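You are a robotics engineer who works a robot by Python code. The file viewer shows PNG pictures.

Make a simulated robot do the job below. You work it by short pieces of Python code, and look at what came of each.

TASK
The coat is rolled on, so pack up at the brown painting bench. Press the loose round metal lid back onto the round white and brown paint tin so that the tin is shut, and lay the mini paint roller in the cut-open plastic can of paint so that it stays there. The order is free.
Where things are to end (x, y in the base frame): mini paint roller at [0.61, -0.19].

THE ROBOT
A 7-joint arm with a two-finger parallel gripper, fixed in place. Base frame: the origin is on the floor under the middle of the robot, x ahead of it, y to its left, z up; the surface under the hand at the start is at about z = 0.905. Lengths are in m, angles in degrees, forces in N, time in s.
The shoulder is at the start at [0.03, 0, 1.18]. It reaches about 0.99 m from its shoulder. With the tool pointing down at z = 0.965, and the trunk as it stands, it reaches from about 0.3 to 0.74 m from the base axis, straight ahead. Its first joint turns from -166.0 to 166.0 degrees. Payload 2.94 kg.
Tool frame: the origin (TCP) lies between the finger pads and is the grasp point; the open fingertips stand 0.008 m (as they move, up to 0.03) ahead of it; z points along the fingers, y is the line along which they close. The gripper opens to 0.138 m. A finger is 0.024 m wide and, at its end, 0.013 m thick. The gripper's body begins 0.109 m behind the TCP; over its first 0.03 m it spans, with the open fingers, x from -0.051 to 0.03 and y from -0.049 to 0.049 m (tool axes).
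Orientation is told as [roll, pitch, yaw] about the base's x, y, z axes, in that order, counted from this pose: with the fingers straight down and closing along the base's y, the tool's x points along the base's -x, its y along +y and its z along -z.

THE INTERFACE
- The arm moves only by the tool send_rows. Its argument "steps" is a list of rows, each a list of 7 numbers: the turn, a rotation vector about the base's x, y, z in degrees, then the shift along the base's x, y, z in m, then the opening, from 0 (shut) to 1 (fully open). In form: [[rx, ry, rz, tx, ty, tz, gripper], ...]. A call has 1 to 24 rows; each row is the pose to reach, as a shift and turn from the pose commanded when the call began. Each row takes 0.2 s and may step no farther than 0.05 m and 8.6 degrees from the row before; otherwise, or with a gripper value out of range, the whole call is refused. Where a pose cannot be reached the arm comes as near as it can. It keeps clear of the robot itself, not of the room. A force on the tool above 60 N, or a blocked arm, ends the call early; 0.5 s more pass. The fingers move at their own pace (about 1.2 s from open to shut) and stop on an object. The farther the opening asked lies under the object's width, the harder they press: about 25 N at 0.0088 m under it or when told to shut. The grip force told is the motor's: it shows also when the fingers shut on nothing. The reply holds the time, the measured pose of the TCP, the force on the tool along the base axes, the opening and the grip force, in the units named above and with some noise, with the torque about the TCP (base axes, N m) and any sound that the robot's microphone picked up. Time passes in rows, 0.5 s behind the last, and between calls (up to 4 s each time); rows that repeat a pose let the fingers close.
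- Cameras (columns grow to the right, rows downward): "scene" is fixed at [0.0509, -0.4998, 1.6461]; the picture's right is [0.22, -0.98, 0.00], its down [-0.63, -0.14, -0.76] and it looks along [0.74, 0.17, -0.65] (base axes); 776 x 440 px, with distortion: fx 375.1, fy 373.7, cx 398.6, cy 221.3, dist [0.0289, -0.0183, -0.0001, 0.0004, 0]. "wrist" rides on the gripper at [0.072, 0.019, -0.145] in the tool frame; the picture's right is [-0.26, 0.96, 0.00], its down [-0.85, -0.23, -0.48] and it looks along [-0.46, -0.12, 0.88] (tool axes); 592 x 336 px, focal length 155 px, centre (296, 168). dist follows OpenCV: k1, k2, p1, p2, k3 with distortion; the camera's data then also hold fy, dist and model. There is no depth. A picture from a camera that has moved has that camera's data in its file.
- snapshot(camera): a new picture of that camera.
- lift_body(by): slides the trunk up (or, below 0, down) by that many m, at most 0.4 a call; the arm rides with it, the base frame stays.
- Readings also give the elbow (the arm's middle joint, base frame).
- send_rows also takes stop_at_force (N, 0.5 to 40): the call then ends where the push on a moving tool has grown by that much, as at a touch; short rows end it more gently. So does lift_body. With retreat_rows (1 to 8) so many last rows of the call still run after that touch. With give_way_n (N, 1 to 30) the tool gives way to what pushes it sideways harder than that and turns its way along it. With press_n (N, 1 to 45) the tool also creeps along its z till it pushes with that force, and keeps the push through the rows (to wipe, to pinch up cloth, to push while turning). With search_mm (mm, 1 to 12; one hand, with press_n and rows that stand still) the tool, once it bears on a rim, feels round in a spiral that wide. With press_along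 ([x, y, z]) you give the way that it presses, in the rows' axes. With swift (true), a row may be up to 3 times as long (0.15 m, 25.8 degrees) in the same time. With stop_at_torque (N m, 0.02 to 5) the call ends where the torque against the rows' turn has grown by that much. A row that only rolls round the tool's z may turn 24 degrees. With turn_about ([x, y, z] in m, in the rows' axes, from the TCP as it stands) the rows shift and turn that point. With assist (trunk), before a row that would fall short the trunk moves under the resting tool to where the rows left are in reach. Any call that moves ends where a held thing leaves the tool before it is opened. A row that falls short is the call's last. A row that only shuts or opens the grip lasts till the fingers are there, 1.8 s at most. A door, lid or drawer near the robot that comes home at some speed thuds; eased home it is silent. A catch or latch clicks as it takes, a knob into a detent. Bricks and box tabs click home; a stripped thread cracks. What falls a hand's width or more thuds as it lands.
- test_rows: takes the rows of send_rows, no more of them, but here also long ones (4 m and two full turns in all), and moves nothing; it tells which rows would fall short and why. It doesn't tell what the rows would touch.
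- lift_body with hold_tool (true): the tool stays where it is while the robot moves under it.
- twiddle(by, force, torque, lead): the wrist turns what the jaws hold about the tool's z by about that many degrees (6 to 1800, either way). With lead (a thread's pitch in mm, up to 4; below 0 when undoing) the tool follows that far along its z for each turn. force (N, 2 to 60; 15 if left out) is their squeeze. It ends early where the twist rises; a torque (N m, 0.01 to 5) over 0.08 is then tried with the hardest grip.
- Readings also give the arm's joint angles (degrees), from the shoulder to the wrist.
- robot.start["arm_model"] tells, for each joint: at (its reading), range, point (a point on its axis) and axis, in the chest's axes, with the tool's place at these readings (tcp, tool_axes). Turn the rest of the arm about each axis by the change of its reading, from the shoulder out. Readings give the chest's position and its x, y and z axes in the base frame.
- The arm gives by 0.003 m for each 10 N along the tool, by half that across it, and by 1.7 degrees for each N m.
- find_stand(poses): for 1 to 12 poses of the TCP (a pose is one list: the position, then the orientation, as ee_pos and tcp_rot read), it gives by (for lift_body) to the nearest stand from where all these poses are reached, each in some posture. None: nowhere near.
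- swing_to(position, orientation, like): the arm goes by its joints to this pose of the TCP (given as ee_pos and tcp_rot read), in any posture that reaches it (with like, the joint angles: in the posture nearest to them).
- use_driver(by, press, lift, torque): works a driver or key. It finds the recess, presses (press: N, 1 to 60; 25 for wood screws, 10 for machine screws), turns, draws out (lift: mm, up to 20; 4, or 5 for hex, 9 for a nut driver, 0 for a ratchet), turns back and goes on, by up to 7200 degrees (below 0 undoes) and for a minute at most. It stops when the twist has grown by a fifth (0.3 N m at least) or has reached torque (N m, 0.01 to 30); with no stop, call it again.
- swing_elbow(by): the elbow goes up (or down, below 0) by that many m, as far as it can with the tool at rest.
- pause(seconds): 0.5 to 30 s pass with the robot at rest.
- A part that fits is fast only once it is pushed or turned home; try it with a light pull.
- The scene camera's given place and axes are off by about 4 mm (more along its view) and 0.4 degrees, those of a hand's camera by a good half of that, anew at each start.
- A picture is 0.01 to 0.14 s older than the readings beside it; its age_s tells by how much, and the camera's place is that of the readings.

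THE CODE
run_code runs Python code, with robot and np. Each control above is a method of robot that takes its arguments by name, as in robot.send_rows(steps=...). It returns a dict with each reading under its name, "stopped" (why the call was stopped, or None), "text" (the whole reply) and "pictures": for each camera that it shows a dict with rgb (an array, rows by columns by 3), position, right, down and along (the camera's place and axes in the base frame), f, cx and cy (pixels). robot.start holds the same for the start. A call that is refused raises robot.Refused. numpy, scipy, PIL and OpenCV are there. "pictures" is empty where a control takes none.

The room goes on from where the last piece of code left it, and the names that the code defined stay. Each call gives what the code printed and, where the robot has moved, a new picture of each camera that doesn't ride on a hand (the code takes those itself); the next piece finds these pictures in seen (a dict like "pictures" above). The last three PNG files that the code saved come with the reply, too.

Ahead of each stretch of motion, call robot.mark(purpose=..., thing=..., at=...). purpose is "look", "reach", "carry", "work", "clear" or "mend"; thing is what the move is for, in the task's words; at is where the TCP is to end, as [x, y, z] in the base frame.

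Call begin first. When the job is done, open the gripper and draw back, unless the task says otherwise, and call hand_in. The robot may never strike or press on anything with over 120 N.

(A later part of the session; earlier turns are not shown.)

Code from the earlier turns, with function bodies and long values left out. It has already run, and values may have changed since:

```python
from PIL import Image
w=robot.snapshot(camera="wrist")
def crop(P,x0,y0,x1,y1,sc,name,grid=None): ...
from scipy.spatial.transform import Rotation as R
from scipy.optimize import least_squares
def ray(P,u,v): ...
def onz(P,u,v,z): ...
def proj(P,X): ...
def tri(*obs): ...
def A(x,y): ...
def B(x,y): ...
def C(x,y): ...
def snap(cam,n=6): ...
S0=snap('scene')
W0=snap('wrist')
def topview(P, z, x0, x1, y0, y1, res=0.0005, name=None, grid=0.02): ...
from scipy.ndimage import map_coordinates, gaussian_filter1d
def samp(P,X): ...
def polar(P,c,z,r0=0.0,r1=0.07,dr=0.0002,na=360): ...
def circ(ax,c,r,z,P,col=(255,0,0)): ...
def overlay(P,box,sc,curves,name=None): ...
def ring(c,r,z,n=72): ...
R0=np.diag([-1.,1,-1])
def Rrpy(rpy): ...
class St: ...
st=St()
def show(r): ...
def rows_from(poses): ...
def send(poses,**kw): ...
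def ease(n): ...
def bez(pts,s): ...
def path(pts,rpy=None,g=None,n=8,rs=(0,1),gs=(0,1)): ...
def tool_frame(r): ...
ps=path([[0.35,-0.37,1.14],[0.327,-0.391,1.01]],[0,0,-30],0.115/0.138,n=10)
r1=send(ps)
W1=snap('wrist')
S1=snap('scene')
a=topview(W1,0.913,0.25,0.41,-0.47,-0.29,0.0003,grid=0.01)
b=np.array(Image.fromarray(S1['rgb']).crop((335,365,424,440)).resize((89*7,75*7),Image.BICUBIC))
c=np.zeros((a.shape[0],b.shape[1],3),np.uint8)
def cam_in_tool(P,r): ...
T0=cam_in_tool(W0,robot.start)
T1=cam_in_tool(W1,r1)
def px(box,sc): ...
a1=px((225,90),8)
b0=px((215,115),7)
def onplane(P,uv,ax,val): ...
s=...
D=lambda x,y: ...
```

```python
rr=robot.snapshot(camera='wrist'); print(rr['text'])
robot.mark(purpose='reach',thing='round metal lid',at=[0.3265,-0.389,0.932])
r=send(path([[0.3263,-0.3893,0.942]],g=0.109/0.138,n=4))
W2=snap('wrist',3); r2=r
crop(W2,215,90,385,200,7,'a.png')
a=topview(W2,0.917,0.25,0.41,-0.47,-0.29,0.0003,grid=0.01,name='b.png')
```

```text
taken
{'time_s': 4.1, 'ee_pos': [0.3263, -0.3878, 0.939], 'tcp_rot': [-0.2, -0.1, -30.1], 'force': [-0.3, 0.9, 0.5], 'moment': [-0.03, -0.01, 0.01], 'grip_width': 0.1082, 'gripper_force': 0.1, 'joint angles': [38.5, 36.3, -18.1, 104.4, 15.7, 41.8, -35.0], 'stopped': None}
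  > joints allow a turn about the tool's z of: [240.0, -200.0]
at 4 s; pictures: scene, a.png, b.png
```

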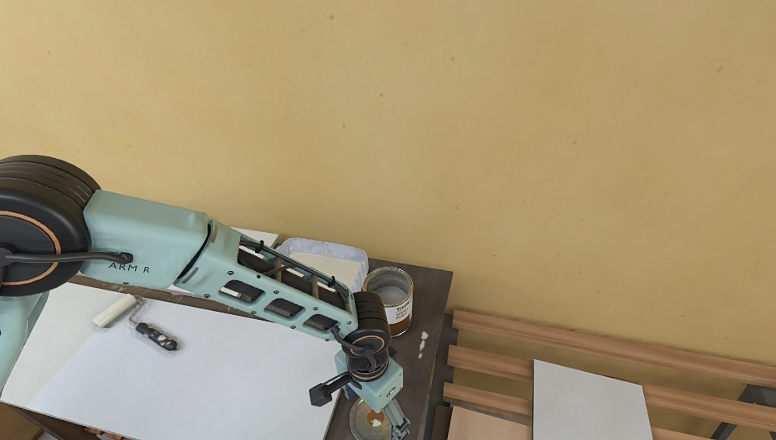

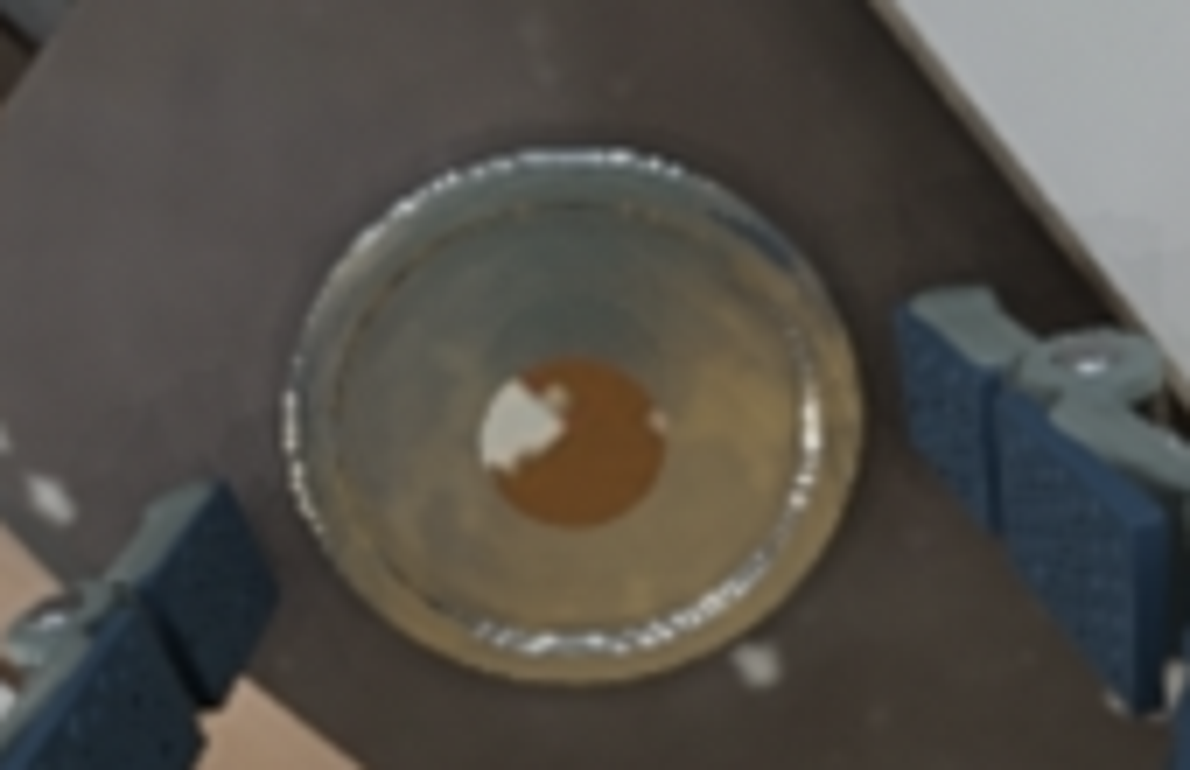

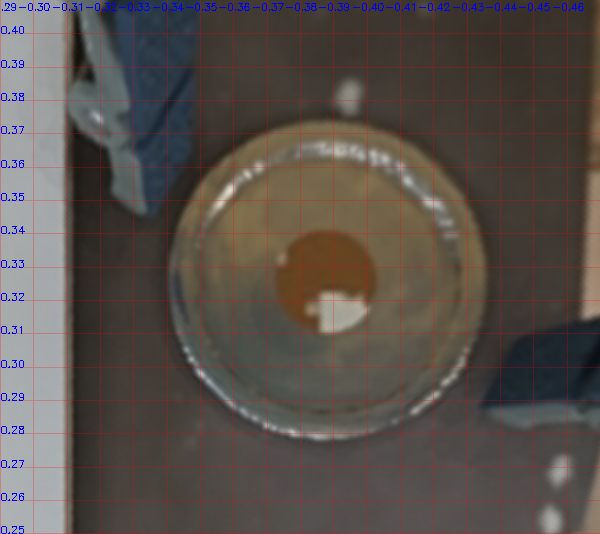

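```python
print(W2['position'],W2['pos_all'])
def tcp_from_cam(P):
    Mc=np.stack([P['right'],P['down'],P['along']],1)
    Mt=np.stack([T0['right'],T0['down'],T0['along']],1)
    M=Mc@np.linalg.inv(Mt)
    return (P['position']-M@T0['position']).round(4),R.from_matrix(M@R0).as_euler('xyz',degrees=True).round(2)
print(tcp_from_cam(W1),tcp_from_cam(W2))
def edge_pts(P,c,z,r,dr=0.004,sign=-1,na=120,angs=None,chan=None,sig=2):
    I,rs,a=polar(P,c,z,r-dr,r+dr,0.0001,na)
    g=I.mean(2) if chan is None else I@np.array(chan)
    d=gaussian_filter1d(g,sig,axis=0,order=1)*sign
    out=[]
    for j in range(na):
        if np.isnan(d[:,j]).any(): continue
        if angs is not None and not angs(np.degrees(a[j])): continue
        i=np.argmax(d[:,j])
        if 2<i<len(rs)-3: out.append([c[0]+rs[i]*np.cos(a[j]),c[1]+rs[i]*np.sin(a[j]),z])
    return np.array(out)
def fitc(X):
    f=lambda q:np.hypot(X[:,0]-q[0],X[:,1]-q[1])-q[2]
    c=X[:,:2].mean(0)
    s=least_squares(f,[c[0],c[1],0.05],loss='soft_l1',f_scale=0.0003)
    return s.x.round(4),round(float(np.median(abs(f(s.x)))),5),len(X)
for z in (0.908,0.912,0.916):
    for nm,P in (('S0',S0),('W0',W0),('W1',W1),('W2',W2)):
        c=(0.327,-0.39) if nm!='S0' else (0.332,-0.393)
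        q=fitc(edge_pts(P,c,z,0.0495,0.005))
        q=fitc(edge_pts(P,q[0][:2],z,q[0][2],0.003))
        print(z,nm,q)
a2=px((215,90),7)
print(tri(C(458,209),(W1,*a1(735,577)),(W2,*a2(756,666))))
print(tri((W1,*a1(735,577)),(W2,*a2(756,666))))
```

```text
[ 0.2752 -0.3368  1.0852] [[ 0.2752 -0.3368  1.0852]
 [ 0.2752 -0.3368  1.0852]
 [ 0.2752 -0.3368  1.0852]]
(array([ 0.3286, -0.3901,  1.011 ]), array([  0.2 ,   0.04, -30.03])) (array([ 0.3275, -0.3897,  0.9406]), array([-1.300e-01,  2.000e-02, -3.005e+01]))
0.908 S0 (array([ 0.3342, -0.3918,  0.0494]), 0.00024, 91)
0.908 W0 (array([ 0.3254, -0.3924,  0.0498]), 0.00044, 120)
0.908 W1 (array([ 0.3285, -0.3906,  0.0503]), 0.00022, 120)
0.908 W2 (array([ 0.3287, -0.3908,  0.0502]), 0.00017, 120)
0.912 S0 (array([ 0.3327, -0.3924,  0.0491]), 0.00026, 91)
0.912 W0 (array([ 0.3259, -0.3908,  0.0493]), 0.00045, 120)
0.912 W1 (array([ 0.3276, -0.3898,  0.0494]), 0.00022, 120)
0.912 W2 (array([ 0.3275, -0.3896,  0.0491]), 0.00016, 120)
0.916 S0 (array([ 0.3312, -0.393 ,  0.0489]), 0.00025, 91)
0.916 W0 (array([ 0.3264, -0.3892,  0.0489]), 0.00039, 120)
0.916 W1 (array([ 0.3268, -0.3889,  0.0486]), 0.00019, 120)
0.916 W2 (array([ 0.3263, -0.3883,  0.0479]), 0.00016, 120)
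(array([ 0.386 , -0.3976,  0.9103]), [0.0007, 0.0005, 0.0005])
(array([ 0.3879, -0.3984,  0.9066]), [0.0003, 0.0003])
at 4 s; pictures: none, as the robot has not moved
```

```python
p0=st.p.copy()
ps=[(p0+[0.0002,0,-d],st.R,st.g) for d in (0.004,0.008,0.011,0.013,0.015,0.017,0.019,0.021,0.023,0.025)]
r=send(ps,stop_at_force=3)
W3=snap('wrist',3); r3=r
print(tcp_from_cam(W3))
crop(W3,215,90,385,200,7,'a.png')
```

```text
{'time_s': 5.9, 'ee_pos': [0.3272, -0.389, 0.9256], 'tcp_rot': [-0.1, 0.1, -30.2], 'force': [-0.6, 0.0, 1.3], 'moment': [0.02, -0.04, -0.01], 'grip_width': 0.1082, 'gripper_force': 0.1, 'joint angles': [39.1, 37.8, -17.4, 104.5, 16.4, 40.0, -35.6], 'stopped': "stopped in row 7: the force on the tool changed by as much as was asked; the commanded pose now lies on the row's line, as far along as the tool got"}
  > joints allow a turn about the tool's z of: [240.0, -200.0]
  > stopped in row 7: the force on the tool changed by as much as was asked; the commanded pose now lies on the row's line, as far along as the tool got
(array([ 0.3272, -0.3904,  0.9275]), array([ -0.11,  -0.  , -30.1 ]))
at 6 s; pictures: scene, a.png
```

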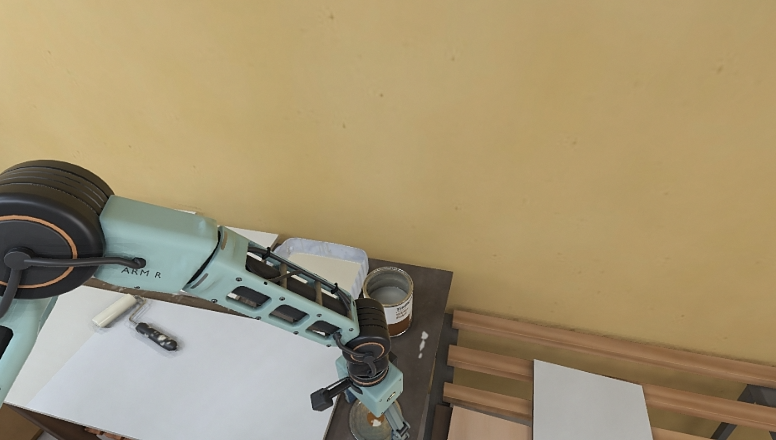

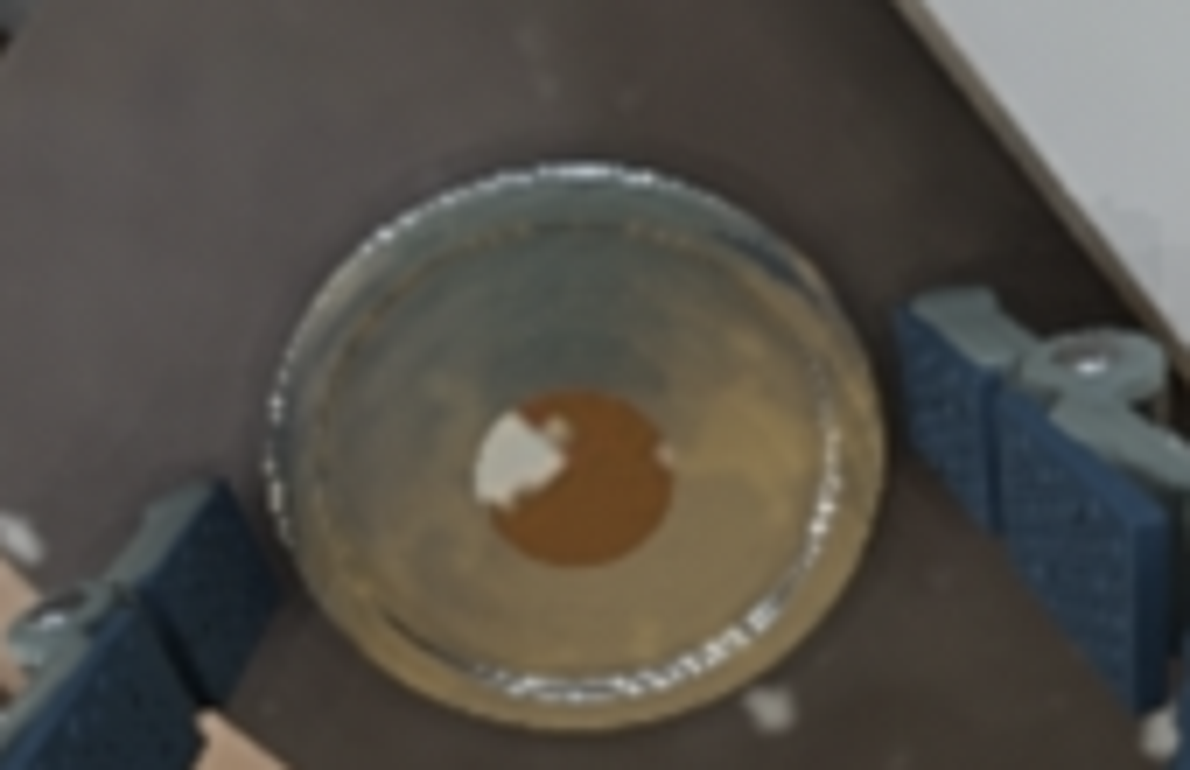

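```python
st.p=np.array([0.3265,-0.3893,0.9256]); st.R=Rrpy([0,0,-30])
p0=st.p.copy()
robot.mark(purpose='reach',thing='round metal lid',at=[0.3265,-0.3893,0.929])
ps=[(p0+[0,0,0.0025],st.R,0.104/0.138),(p0+[0,0,0.0035],st.R,0.096/0.138),(p0+[0,0,0.0035],st.R,0.088/0.138)]
r=send(ps)
W4=snap('wrist',3); r4=r
print(tcp_from_cam(W4))
crop(W4,215,90,385,200,7,'a.png')
```

```text
{'time_s': 6.8, 'ee_pos': [0.327, -0.3868, 0.9294], 'tcp_rot': [-0.1, 0.0, -30.2], 'force': [0.0, -0.5, -0.4], 'moment': [0.01, -0.03, -0.03], 'grip_width': 0.104, 'gripper_force': 24.8, 'joint angles': [39.0, 37.4, -17.5, 104.5, 16.2, 40.4, -35.4], 'stopped': None}
  > joints allow a turn about the tool's z of: [240.0, -200.0]
(array([ 0.3279, -0.3884,  0.9302]), array([-9.000e-02, -2.000e-02, -3.008e+01]))
at 7 s; pictures: scene, a.png
```

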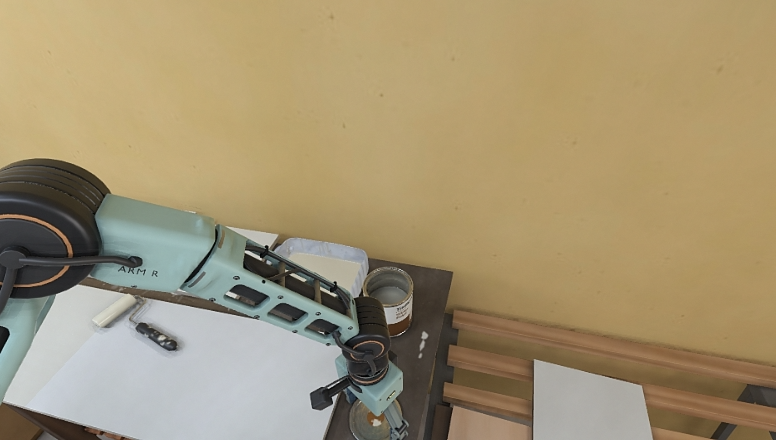

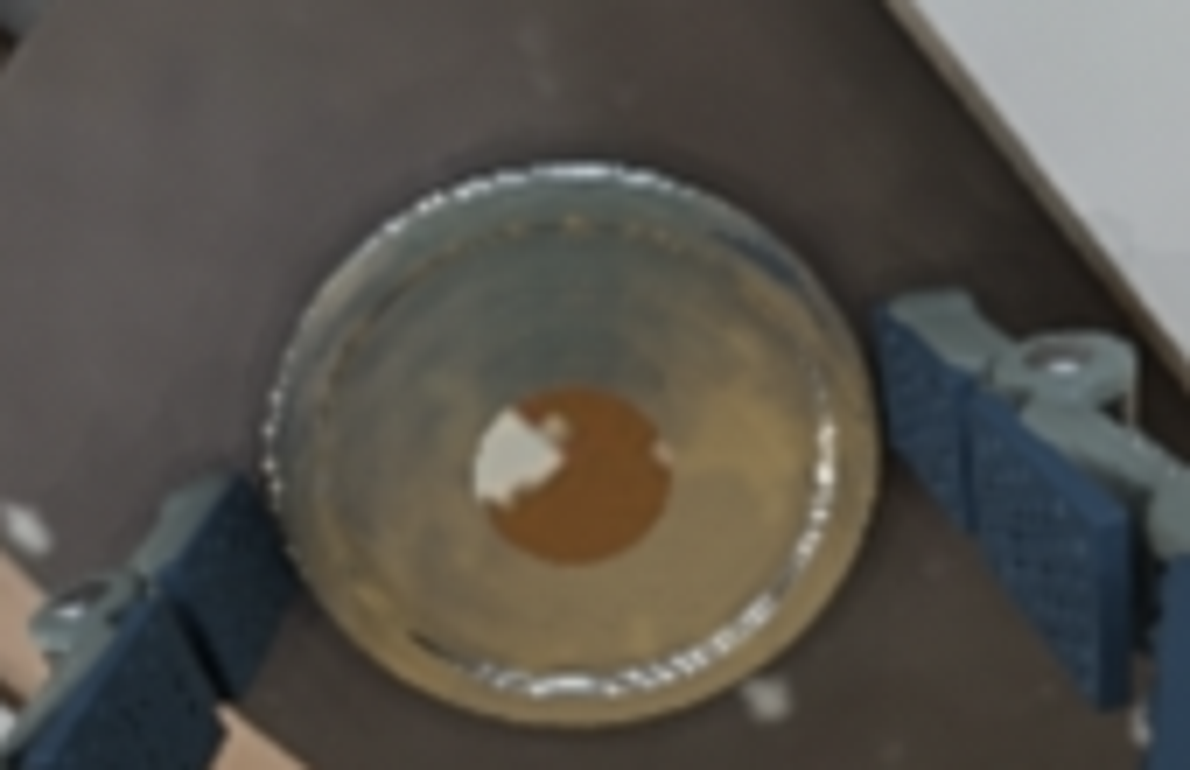

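```python
robot.mark(purpose='carry',thing='round metal lid',at=[0.552,-0.364,1.04])
r=send(path([st.p+[0.003,0,0.035]],n=4))
W5=snap('wrist',3); r5=r; S5=snap('scene',3)
print(tcp_from_cam(W5))
crop(W5,215,90,385,200,7,'a.png')
crop(S5,335,365,424,440,9,'b.png')
```

```text
{'time_s': 8.1, 'ee_pos': [0.3298, -0.3892, 0.9653], 'tcp_rot': [-0.2, 0.0, -30.2], 'force': [0.0, 0.2, 0.1], 'moment': [0.01, -0.04, 0.0], 'grip_width': 0.104, 'gripper_force': 24.7, 'joint angles': [37.8, 33.9, -18.8, 103.4, 14.6, 44.9, -33.9], 'stopped': None}
  > joints allow a turn about the tool's z of: [240.0, -200.0]
(array([ 0.3294, -0.3904,  0.9661]), array([ -0.11,  -0.04, -30.01]))
at 8 s; pictures: scene, a.png, b.png
```

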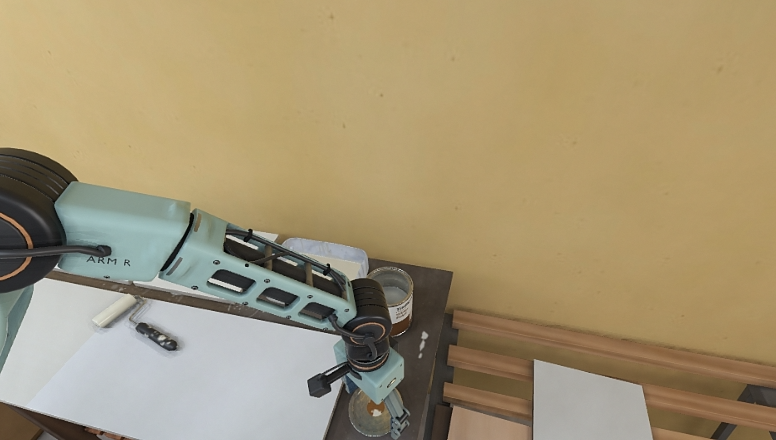

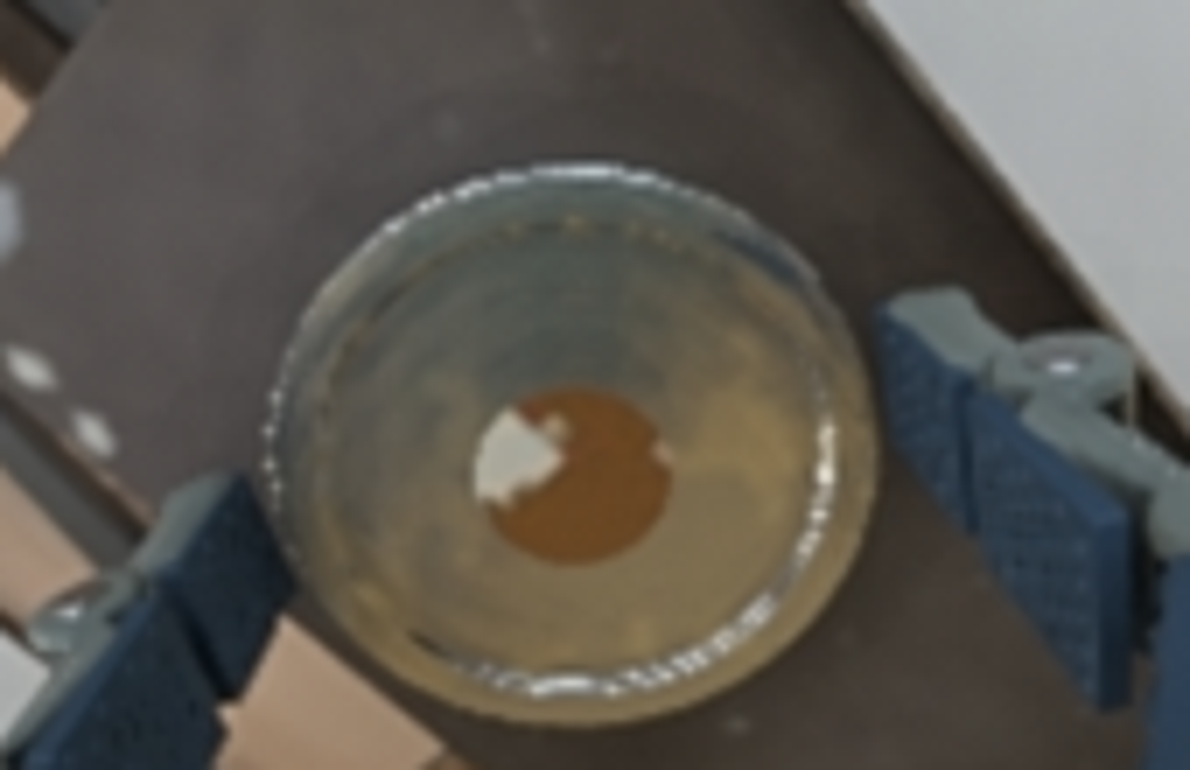

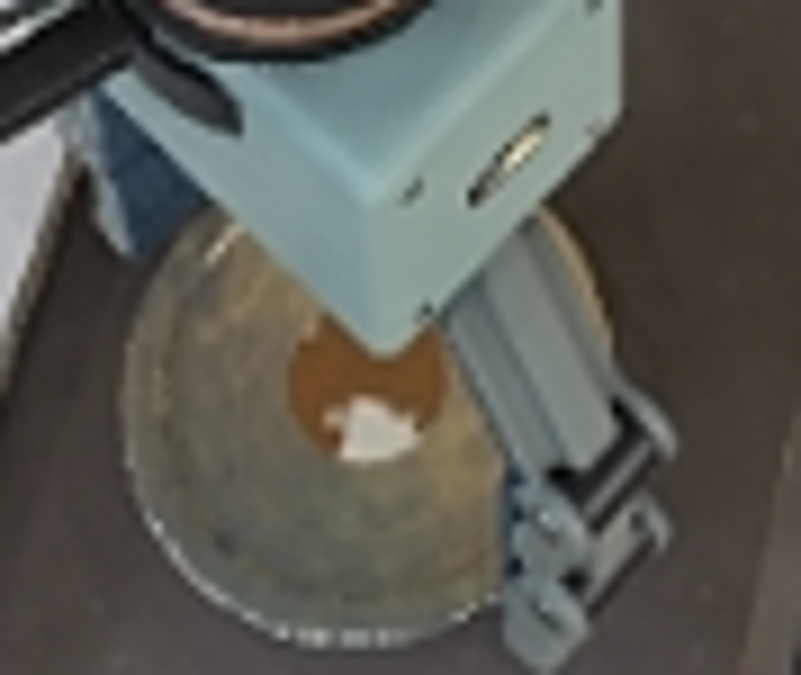

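```python
ps=path([[0.34,-0.388,1.09],[0.48,-0.37,1.11],[0.551,-0.364,1.078]],n=11)
print(robot.test_rows(steps=rows_from(ps))['text'])
r=send(ps)
W6=snap('wrist',4); r6=r; S6=snap('scene',4)
print(tcp_from_cam(W6))
crop(W6,215,80,385,200,7,'a.png')
crop(S6,340,215,440,345,8,'b.png')
```

```text
every row is in reach
{'time_s': 10.7, 'ee_pos': [0.5499, -0.3629, 1.0777], 'tcp_rot': [-0.3, 0.0, -30.0], 'force': [-0.9, -0.6, -0.1], 'moment': [-0.02, 0.01, 0.0], 'grip_width': 0.1026, 'gripper_force': 22.2, 'joint angles': [26.7, 47.9, -16.9, 57.0, 12.6, 76.7, -11.1], 'stopped': None}
  > joints allow a turn about the tool's z of: [200.0, -180.0]
(array([ 0.5504, -0.3638,  1.0776]), array([ -0.1 ,   0.06, -29.99]))
at 11 s; pictures: scene, a.png, b.png
```

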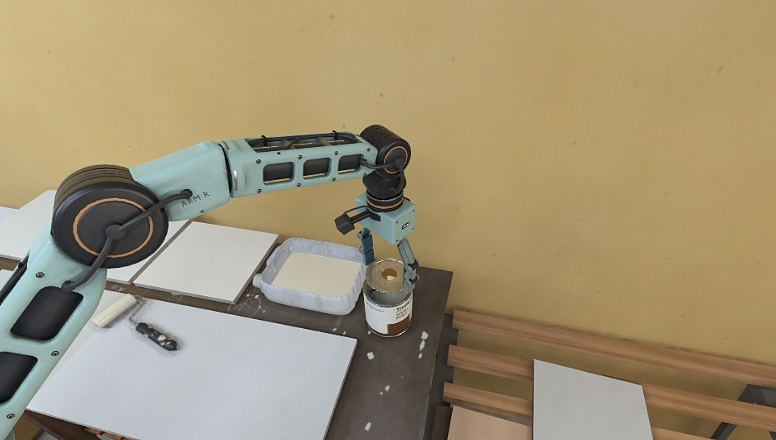

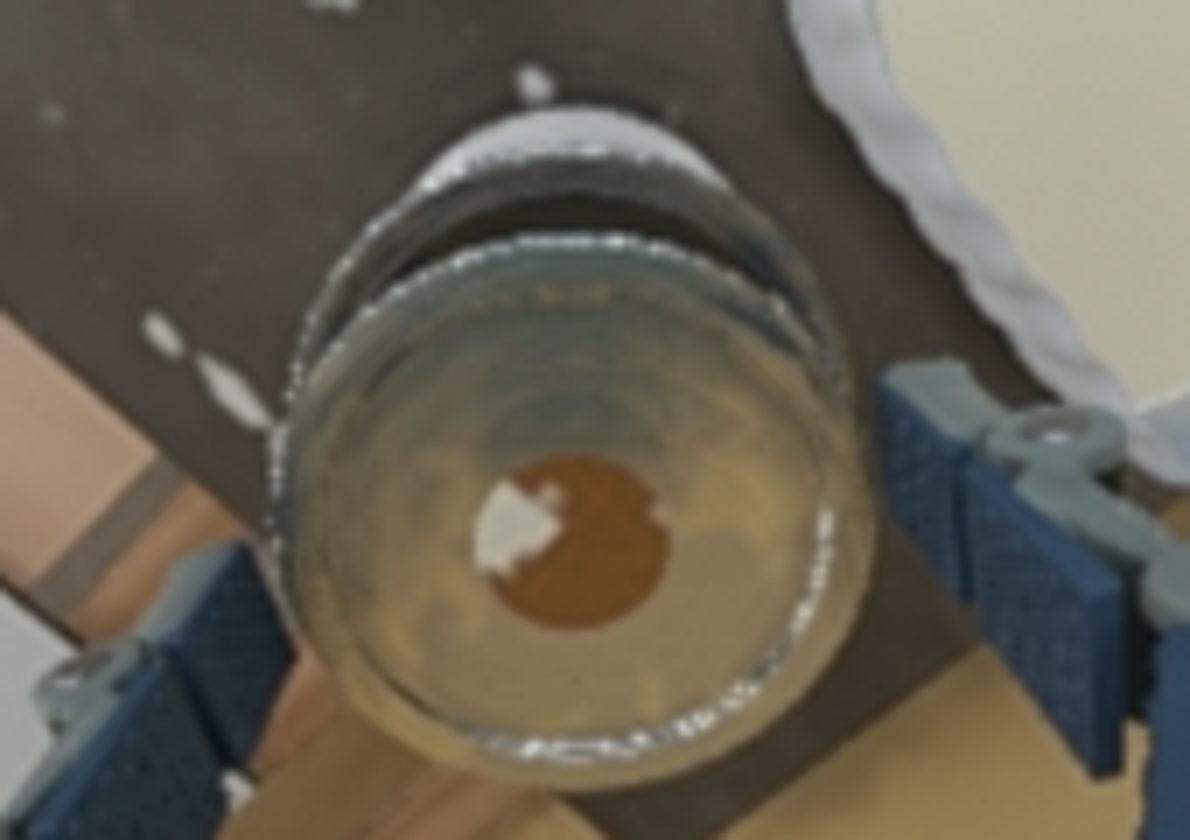

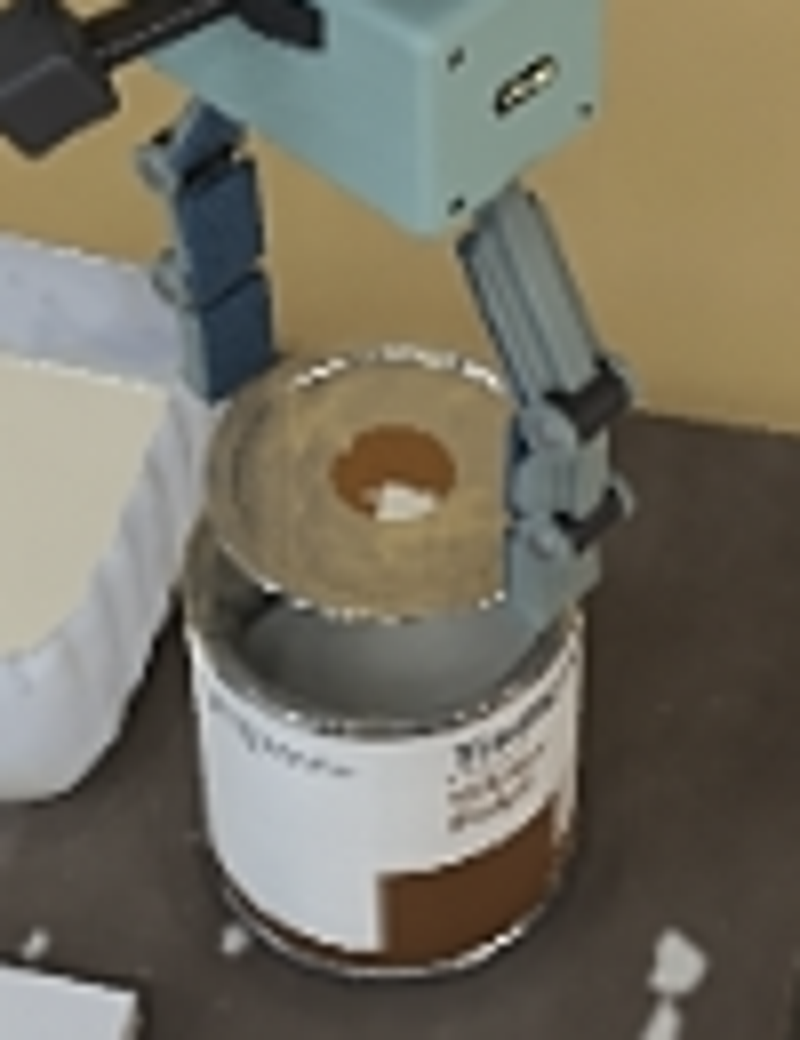

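```python
def fit3(P,X,c,r,z,free_r=False):
    uv=proj(P,X)
    return uv
for nm,P in (('W4',W4),('W5',W5),('W6',W6)):
    t=tcp_from_cam(P)[0]
    z=t[2]-0.021
    q=fitc(edge_pts(P,t[:2],z,0.050,0.003))
    q=fitc(edge_pts(P,q[0][:2],z,q[0][2],0.002))
    print(nm,t,q,(q[0][:2]-t[:2]).round(4))
    m=fitc(edge_pts(P,q[0][:2],z,0.0155,0.003,sign=-1,chan=[1,0,-1.5]))
    print('   swatch',m)
a=topview(W6,1.018,0.47,0.63,-0.45,-0.27,0.0003,grid=0.01);b=topview(W6,1.056,0.47,0.63,-0.45,-0.27,0.0003,grid=0.01)
Image.fromarray(np.hstack([a,b])).save('a.png')
a=topview(S0,1.018,0.47,0.63,-0.45,-0.27,0.0003,grid=0.01);b=topview(S6,1.056,0.47,0.63,-0.45,-0.27,0.0003,grid=0.01)
Image.fromarray(np.hstack([a,b])).save('b.png')
```

```text
W4 [ 0.3279 -0.3884  0.9302] (array([ 0.3299, -0.3903,  0.0506]), 0.00017, 120) [ 0.002  -0.0019]
   swatch (array([ 0.3299, -0.3897,  0.0159]), 0.00027, 115)
W5 [ 0.3294 -0.3904  0.9661] (array([ 0.3313, -0.3923,  0.0507]), 0.00021, 120) [ 0.0019 -0.0019]
   swatch (array([ 0.3314, -0.3917,  0.0159]), 0.00033, 117)
W6 [ 0.5504 -0.3638  1.0776] (array([ 0.5516, -0.3649,  0.0503]), 0.00026, 119) [ 0.0012 -0.0011]
   swatch (array([ 0.5516, -0.3646,  0.0159]), 0.00019, 104)
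at 11 s; pictures: a.png, b.png
```

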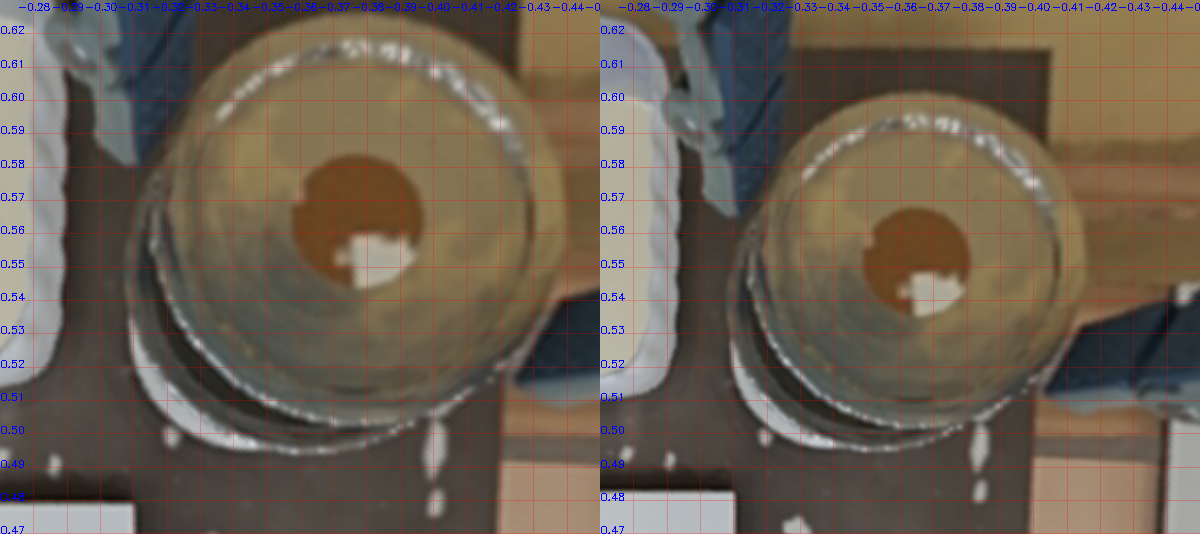

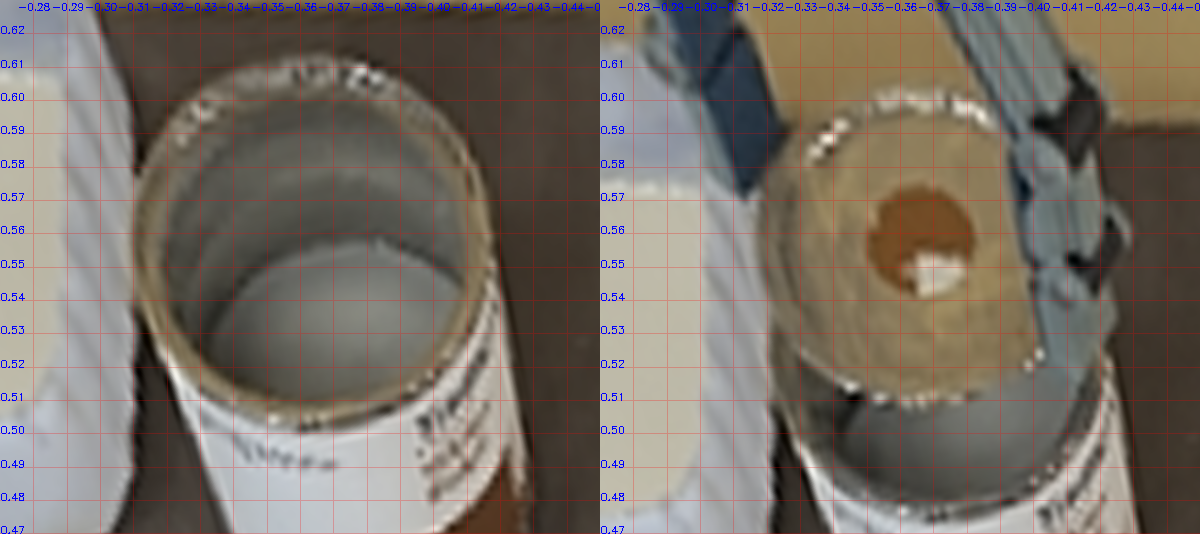

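```python
views={'S0':S0,'S6':S6,'W0':W0,'W1':W1,'W2':W2,'W3':W3,'W5':W5,'W6':W6}
ims=[topview(views[k],0.907,0.22,0.60,-0.50,-0.20,0.00075,grid=0.05) for k in ('S6','W0','W1')]
ims2=[topview(views[k],0.907,0.22,0.60,-0.50,-0.20,0.00075,grid=0.05) for k in ('W2','W5','W6')]
Image.fromarray(np.vstack([np.hstack(ims),np.hstack(ims2)])).save('a.png')
```

```text
at 11 s; pictures: a.png
```

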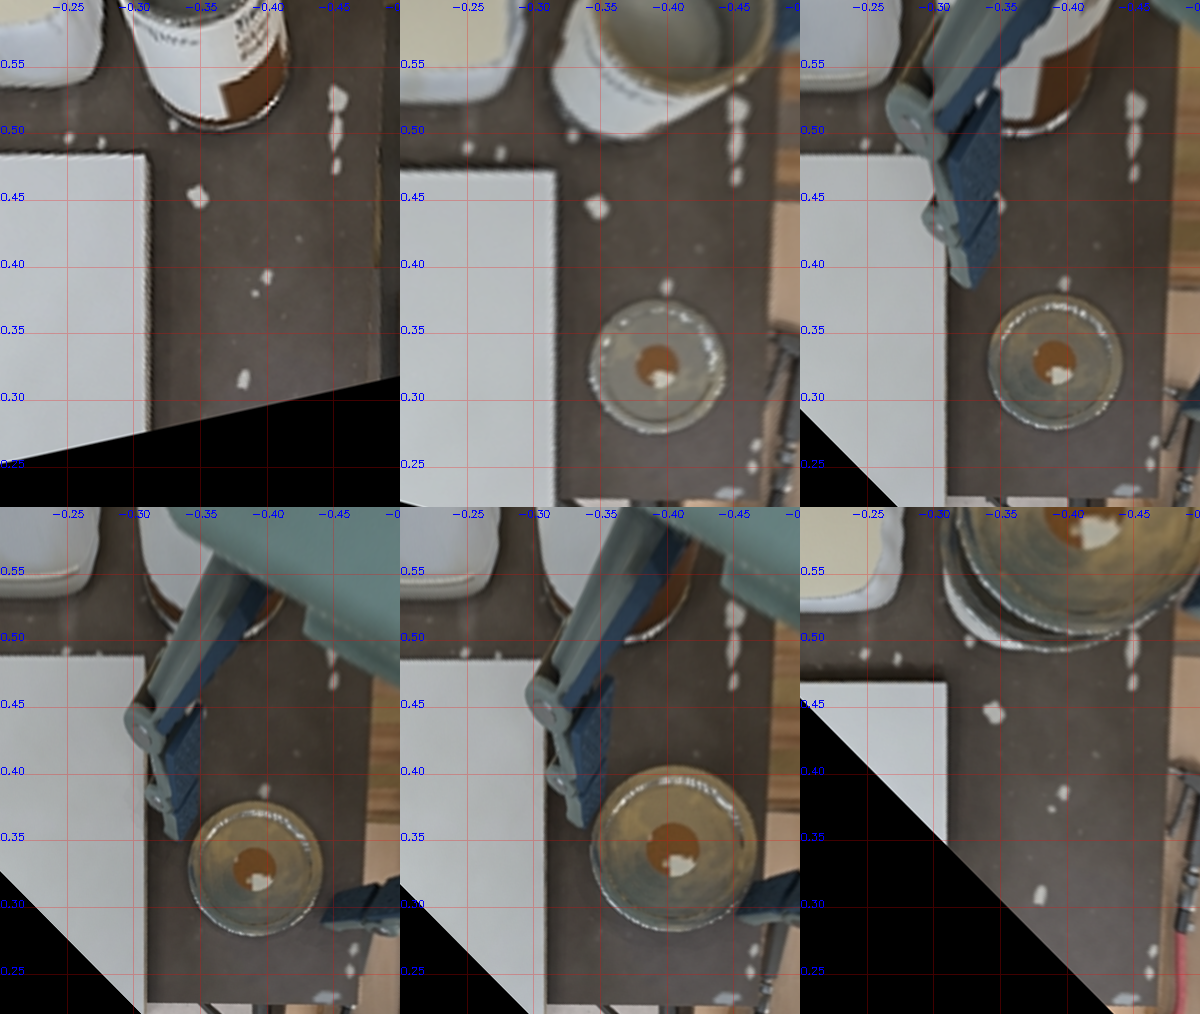

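```python
spots={'a':(0.386,-0.398),'b':(0.445,-0.346),'c':(0.468,-0.449),'d':(0.489,-0.249),'e':(0.485,-0.274),'f':(0.498,-0.328),'g':(0.268,-0.465),'h':(0.252,-0.463),'i':(0.309,-0.381),'j':(0.232,-0.445)}
vis={'S6':'abcdefi','W0':'abcdefghj','W1':'acdeghj','W2':'acghj','W5':'cghj','W6':'abcdefghij'}
def centroid(P,c,off=(0,0),rad=0.011):
    c=np.array(c)+off
    for it in range(4):
        xs=np.arange(-rad,rad,0.0003);X,Y=np.meshgrid(xs+c[0],xs+c[1],indexing='ij')
        I=samp(P,np.stack([X,Y,np.full(X.shape,0.907)],-1)).mean(2)
        bg=np.nanpercentile(I,35);m=np.hypot(X-c[0],Y-c[1])<(0.006)
        pk=np.nanmax(I[m]);
        from scipy.ndimage import label
        lab,_=label(I>bg+0.55*(pk-bg)); k=lab[np.unravel_index(np.nanargmax(np.where(m,I,0)),I.shape)]
        w=(lab==k)*(I-bg-0.5*(pk-bg))
        c=np.array([(w*X).sum(),(w*Y).sum()])/w.sum()
    return c
obs=[]
for v,ks in vis.items():
    line=v
    for k in ks:
        c=centroid(views[v],spots[k],(0.007,-0.002) if v=='S6' else (0,0),0.014 if k=='j' else 0.011)
        line+=' %s(%.1f,%.1f)'%(k,*(1000*(c-spots[k])))
        obs.append((v,k,proj(views[v],[*c,0.907])[0]))
    print(line)
def adj(P,dp,dr,local):
    Q=dict(P);M=np.stack([P['right'],P['down'],P['along']],1)
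    M2=M@R.from_rotvec(dr).as_matrix()
    Q['position']=P['position']+M@dp
    Q['right'],Q['down'],Q['along']=M2.T
    return Q
keys=list(spots);wv=[v for v in vis if v[0]=='W']
def unpack(q):
    return q[:6],q[6:12],q[12],q[13:13+2*len(keys)].reshape(-1,2),q[13+2*len(keys):].reshape(-1,3)
def camv(v,q):
    s,w,z,X,e=unpack(q)
    if v[0]=='S': return adj(views[v],s[:3],s[3:],True)
    Q=adj(views[v],w[:3],w[3:],True)
    if v in wv: Q['position']=Q['position']+e[wv.index(v)]
    return Q
def res(q):
    s,w,z,X,e=unpack(q);out=[]
    cams={v:camv(v,q) for v in vis}
    for v,k,uv in obs: out+=list((proj(cams[v],[*X[keys.index(k)],z])[0]-uv)/0.2)
    out+=list(s[:3]/0.004)+list(s[3:]/np.radians(0.35))+list(w[:3]/0.002)+list(w[3:]/np.radians(0.2))+list(e.ravel()/0.0007)+[(z-0.906)/0.002]
    return np.array(out)
q0=np.r_[np.zeros(12),0.907,np.array([spots[k] for k in keys]).ravel(),np.zeros(3*len(wv))]
sol=least_squares(res,q0,loss='soft_l1',x_scale=0.001);Q=sol.x
s,w,z,X,e=unpack(Q);print('scene',s[:3].round(4),np.degrees(s[3:]).round(2),'wrist',w[:3].round(4),np.degrees(w[3:]).round(2),'z',z,e.round(4))
print(np.round(res(Q)[:2*len(obs)]*0.2,1))
```

```text
S6 a(6.6,-2.0) b(7.6,-2.2) c(7.4,-3.0) d(7.9,-2.3) e(8.4,-1.9) f(8.3,-1.7) i(6.4,-1.5)
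W0 a(-0.7,-1.9) b(-0.0,-1.9) c(-0.1,-3.1) d(0.8,-1.7) e(0.5,-1.3) f(0.8,-1.5) g(-1.5,-2.1) h(-2.0,-1.1) j(-1.7,-1.2)
W1 a(1.7,-0.1) c(2.2,-1.3) d(-13.2,6.3) e(-4.7,-4.1) g(0.6,-0.5) h(0.0,0.4) j(-22.0,9.4)
W2 a(1.5,-0.1) c(1.4,-1.0) g(0.4,-0.1) h(0.2,0.7) j(0.5,0.5)
W5 c(1.1,-0.9) g(-0.2,-0.4) h(-0.6,0.4) j(-0.4,0.3)
numpy/lib/_nanfunctions_impl.py:1406: RuntimeWarning: All-NaN slice encountered
  return _nanquantile_unchecked(
Traceback (most recent call last):
  File "code16", line 20, in <module>
    c=centroid(views[v],spots[k],(0.007,-0.002) if v=='S6' else (0,0),0.014 if k=='j' else 0.011)
  File "code16", line 10, in centroid
    pk=np.nanmax(I[m]);
ValueError: zero-size array to reduction operation fmax which has no identity
at 11 s; pictures: none, as the robot has not moved
```

```python
import warnings; warnings.filterwarnings('ignore')
obs=[]
for v,ks in vis.items():
    line=v
    for k in ks:
        off=np.array((0.007,-0.002) if v=='S6' else (0,0))
        try: c=centroid(views[v],spots[k],off,0.011)
        except Exception as ex: continue
        if not np.linalg.norm(c-spots[k]-off)<0.0045: continue
        line+=' %s(%.1f,%.1f)'%(k,*(1000*(c-spots[k])))
        obs.append((v,k,proj(views[v],[*c,0.907])[0]))
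    print(line)
def adj(P,dp,dr,local=True):
    Q=dict(P);M=np.stack([P['right'],P['down'],P['along']],1)
    M2=M@R.from_rotvec(dr).as_matrix()
    Q['position']=P['position']+M@dp
    Q['right'],Q['down'],Q['along']=M2.T
    return Q
keys=list(spots);wv=[v for v in vis if v[0]=='W']
def unpack(q):
    return q[:6],q[6:12],q[12],q[13:13+2*len(keys)].reshape(-1,2),q[13+2*len(keys):].reshape(-1,3)
def camv(v,q):
    s,w,z,X,e=unpack(q)
    if v[0]=='S': return adj(views[v],s[:3],s[3:],True)
    Q=adj(views[v],w[:3],w[3:],True)
    if v in wv: Q['position']=Q['position']+e[wv.index(v)]
    return Q
def res(q):
    s,w,z,X,e=unpack(q);out=[]
    cams={v:camv(v,q) for v in vis}
    for v,k,uv in obs: out+=list((proj(cams[v],[*X[keys.index(k)],z])[0]-uv)/0.2)
    out+=list(s[:3]/0.004)+list(s[3:]/np.radians(0.35))+list(w[:3]/0.002)+list(w[3:]/np.radians(0.2))+list(e.ravel()/0.0007)+[(z-0.906)/0.002]
    return np.array(out)
q0=np.r_[np.zeros(12),0.907,np.array([spots[k] for k in keys]).ravel(),np.zeros(3*len(wv))]
sol=least_squares(res,q0,loss='soft_l1',x_scale=0.001);Q=sol.x
s,w,z,X,e=unpack(Q);print('scene',s[:3].round(4),np.degrees(s[3:]).round(2),'wrist',w[:3].round(4),np.degrees(w[3:]).round(2),'z',z,e.round(4))
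print(np.round(res(Q)[:2*len(obs)]*0.2,1))
cS0,cS6,cW0,cW6,cW1=[camv(v,Q) for v in ('S0','S6','W0','W6','W1')]
for z in (1.014,1.018,1.022):
    print(z)
    for nm,P,ang in (('S0',cS0,None),('W0',cW0,None),('W6',cW6,lambda a:95<a<205)):
        c=(0.55,-0.362)
        q=fitc(edge_pts(P,c,z,0.045,0.005,sign=1,angs=ang,chan=[1,0,-0.5]));q=fitc(edge_pts(P,q[0][:2],z,q[0][2],0.003,sign=1,angs=ang,chan=[1,0,-0.5]))
        print('  inner',nm,q)
ims=[topview(P,1.018,0.485,0.615,-0.425,-0.30,0.0003,grid=0.01) for P in (cS0,cW0,cW6)]
Image.fromarray(np.hstack(ims)).save('a.png')
```

```text
S6 a(6.6,-2.0) b(7.6,-2.2) c(7.4,-3.0) d(7.9,-2.3) e(8.4,-1.9) f(8.3,-1.7) i(6.4,-1.5)
W0 a(-0.7,-1.9) b(-0.0,-1.9) c(-0.1,-3.1) d(0.8,-1.7) e(0.5,-1.3) f(0.8,-1.5) g(-1.5,-2.1) h(-2.0,-1.1) j(-1.7,-1.2)
W1 a(1.7,-0.1) c(2.2,-1.3) g(0.6,-0.5) h(0.0,0.4) j(0.3,0.3)
W2 a(1.5,-0.1) c(1.4,-1.0) g(0.4,-0.1) h(0.2,0.7) j(0.5,0.6)
W5 c(1.1,-0.9) g(-0.2,-0.4) h(-0.6,0.4) j(-0.4,0.3)
W6 a(0.0,0.6) b(1.0,0.7) c(0.4,-0.3) d(1.3,0.7) e(1.8,1.1) f(1.6,1.1) g(-0.7,0.3) h(-1.2,1.2) i(-0.2,1.2)
scene [ 0.0004  0.0007 -0.0006] [-0.18 -0.14  0.02] wrist [0.0001 0.0015 0.0022] [-0.08  0.05 -0.05] z 0.9068456048313954 [[ 0.0003  0.0004 -0.0002]
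 [-0.0004  0.     -0.0004]
 [-0.0003  0.      0.0004]
 [ 0.0004 -0.     -0.    ]
 [ 0.0001 -0.0003  0.0002]]
[ 0.  -0.  -0.   0.   0.   0.1 -0.  -0.  -0.1  0.  -0.   0.   0.  -0.
  0.  -0.   0.   0.   0.1 -0.1 -0.  -0.1  0.   0.1  0.1 -0.   0.  -0.
 -0.   0.  -0.   0.1 -0.  -0.  -0.  -0.1 -0.  -0.   0.   0.   0.  -0.
 -0.  -0.1  0.1 -0.   0.1  0.1 -0.1 -0.  -0.1 -0.  -0.1  0.1 -0.   0.
  0.  -0.   0.1 -0.   0.1  0.  -0.   0.   0.   0.1  0.   0.  -0.1 -0.
 -0.   0.  -0.  -0.1  0.  -0.  -0.  -0. ]
1.014
  inner S0 (array([ 0.5523, -0.3626,  0.0461]), 0.00086, 120)
  inner W0 (array([ 0.5519, -0.365 ,  0.0462]), 0.00078, 120)
  inner W6 (array([ 0.5481, -0.3608,  0.0426]), 0.00028, 37)
1.018
  inner S0 (array([ 0.5494, -0.3635,  0.0459]), 0.00092, 120)
  inner W0 (array([ 0.5502, -0.3632,  0.0458]), 0.0007, 120)
  inner W6 (array([ 0.5478, -0.3604,  0.0425]), 0.00032, 37)
1.022
  inner S0 (array([ 0.5464, -0.364 ,  0.0457]), 0.00079, 119)
  inner W0 (array([ 0.5484, -0.3614,  0.0452]), 0.00069, 120)
  inner W6 (array([ 0.5476, -0.3602,  0.0426]), 0.00027, 37)
at 11 s; pictures: a.png
```

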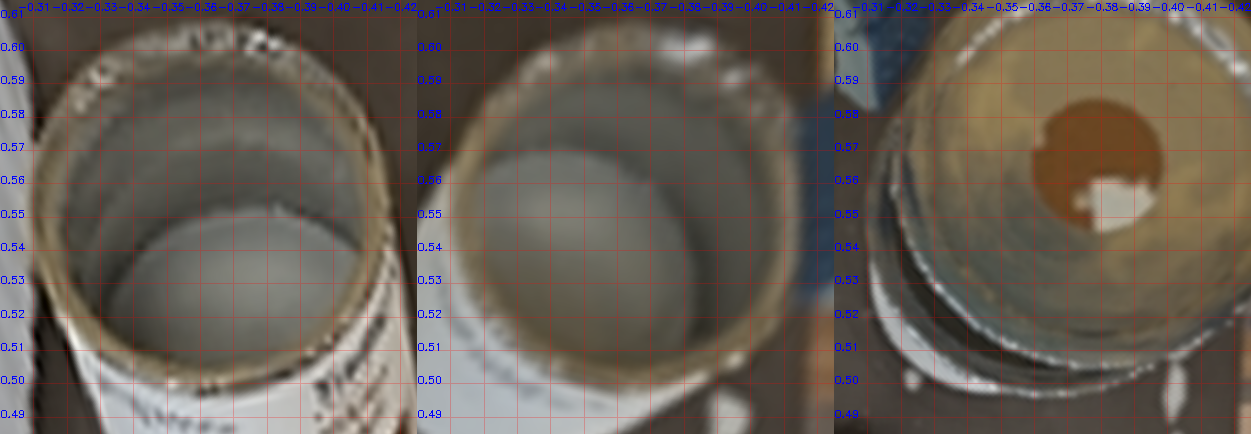

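```python
def uv_edges(P,c,z,r,dr,**kw): return proj(P,edge_pts(P,c,z,r,dr,**kw))
def fit_circle3(sets,c0,r0,fix_r=None,fix_tilt=False):
    rays=[(np.array(P['position']),np.array([ray(P,u,v)[1] for u,v in uv]),wt) for P,uv,wt in sets]
    def f(q):
        n=np.array([q[3],q[4],1.]);n/=np.linalg.norm(n);out=[]
        for o,D,wt in rays:
            X=o+D*(((q[:3]-o)@n)/(D@n))[:,None]
            out+=list(wt*(np.linalg.norm(X-q[:3],axis=1)-q[5]))
        if fix_r: out.append(50*(q[5]-fix_r))
        if fix_tilt: out+=[10*q[3],10*q[4]]
        return np.array(out)
    s=least_squares(f,[*c0,0,0,r0],loss='soft_l1',f_scale=0.0003,x_scale=[.001,.001,.001,.02,.02,.001])
    return s.x,np.median(abs(f(s.x)))
def circ3(q,r=None,n=90):
    nn=np.array([q[3],q[4],1.]);nn/=np.linalg.norm(nn);u=np.cross([0,1,0],nn);u/=np.linalg.norm(u);v=np.cross(nn,u)
    a=np.linspace(0,2*np.pi,n,endpoint=False)
    return q[:3]+(r or q[5])*(np.outer(np.cos(a),u)+np.outer(np.sin(a),v))
views['W4']=W4;views['S5']=S5
cW5=camv('W5',Q);cS5=camv('S5',Q);cW2=camv('W2',Q)
# lid on the bench
sets=[(P,uv_edges(P,(0.328,-0.39),0.911,0.05,0.003),wt) for P,wt in ((cW1,1),(cW2,1),(cS0,.6),(cW0,.4))]
print('bench',fit_circle3(sets,(0.328,-0.39,0.911),0.05))
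sw=[(P,uv_edges(P,(0.328,-0.39),0.911,0.0155,0.003,chan=[1,0,-1.5]),wt) for P,wt in ((cW1,1),(cW2,1),(cS0,.6),(cW0,.4))]
print('bench swatch',fit_circle3(sw,(0.328,-0.39,0.911),0.0155,fix_tilt=True))
for nm,PW,PS,c,z in (('5',cW5,cS5,(0.3305,-0.391),0.946),('6',cW6,cS6,(0.5515,-0.3638),1.057)):
    e1=uv_edges(PW,c,z,0.05,0.003);e2=uv_edges(PS,c,z,0.049,0.005,angs=lambda a:(75<a<200))
    q,m=fit_circle3([(PW,e1,1),(PS,e2,.5)],(*c,z),0.05);print(nm,q.round(4),np.degrees(q[3:5]).round(1),m)
    q1,m=fit_circle3([(PW,e1,1)],(*c,z),0.05,fix_r=0.0497);print(nm,'wrist only',q1.round(4),np.degrees(q1[3:5]).round(1),m)
    sw=[(P,uv_edges(P,c,z,0.0155,0.004,chan=[1,0,-1.5]),wt) for P,wt in ((PW,1),(PS,.6))]
    print(' swatch',fit_circle3(sw,(*c,z),0.0155,fix_tilt=True)[0].round(4))
tin=ring((0.5505,-0.3634),0.054,1.018)
overlay(cW6,(215,80,385,200),7,[(circ3(q),(255,0,0)),(tin,(0,255,0))],'a.png')
overlay(cS6,(350,245,430,320),12,[(circ3(q),(255,0,0)),(tin,(0,255,0))],'b.png')
```

```text
bench (array([ 3.29292551e-01, -3.91397696e-01,  9.10479028e-01, -1.89415753e-03,
        2.88166673e-05,  4.93725182e-02]), np.float64(0.0001672713019139488))
bench swatch (array([ 3.29326469e-01, -3.91411997e-01,  9.09630008e-01, -2.54669419e-07,
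       -1.37024936e-08,  1.57179731e-02]), np.float64(0.00022516941492103058))
5 [ 3.330e-01 -3.933e-01  9.452e-01  9.300e-03  4.000e-04  5.030e-02] [0.5 0. ] 0.000281996626321928
5 wrist only [ 0.3323 -0.3925  0.9474  0.0102 -0.0026  0.0497] [ 0.6 -0.2] 0.0003167710553031687
 swatch [ 0.3326 -0.3928  0.9461 -0.      0.      0.0159]
6 [ 0.5525 -0.3657  1.0583 -0.0051 -0.0016  0.0496] [-0.3 -0.1] 0.00026594857645925035
6 wrist only [ 0.5526 -0.3659  1.0581  0.0015 -0.0051  0.0497] [ 0.1 -0.3] 0.00024337735181109016
 swatch [ 0.5532 -0.366   1.0571 -0.      0.      0.0157]
at 11 s; pictures: a.png, b.png
```

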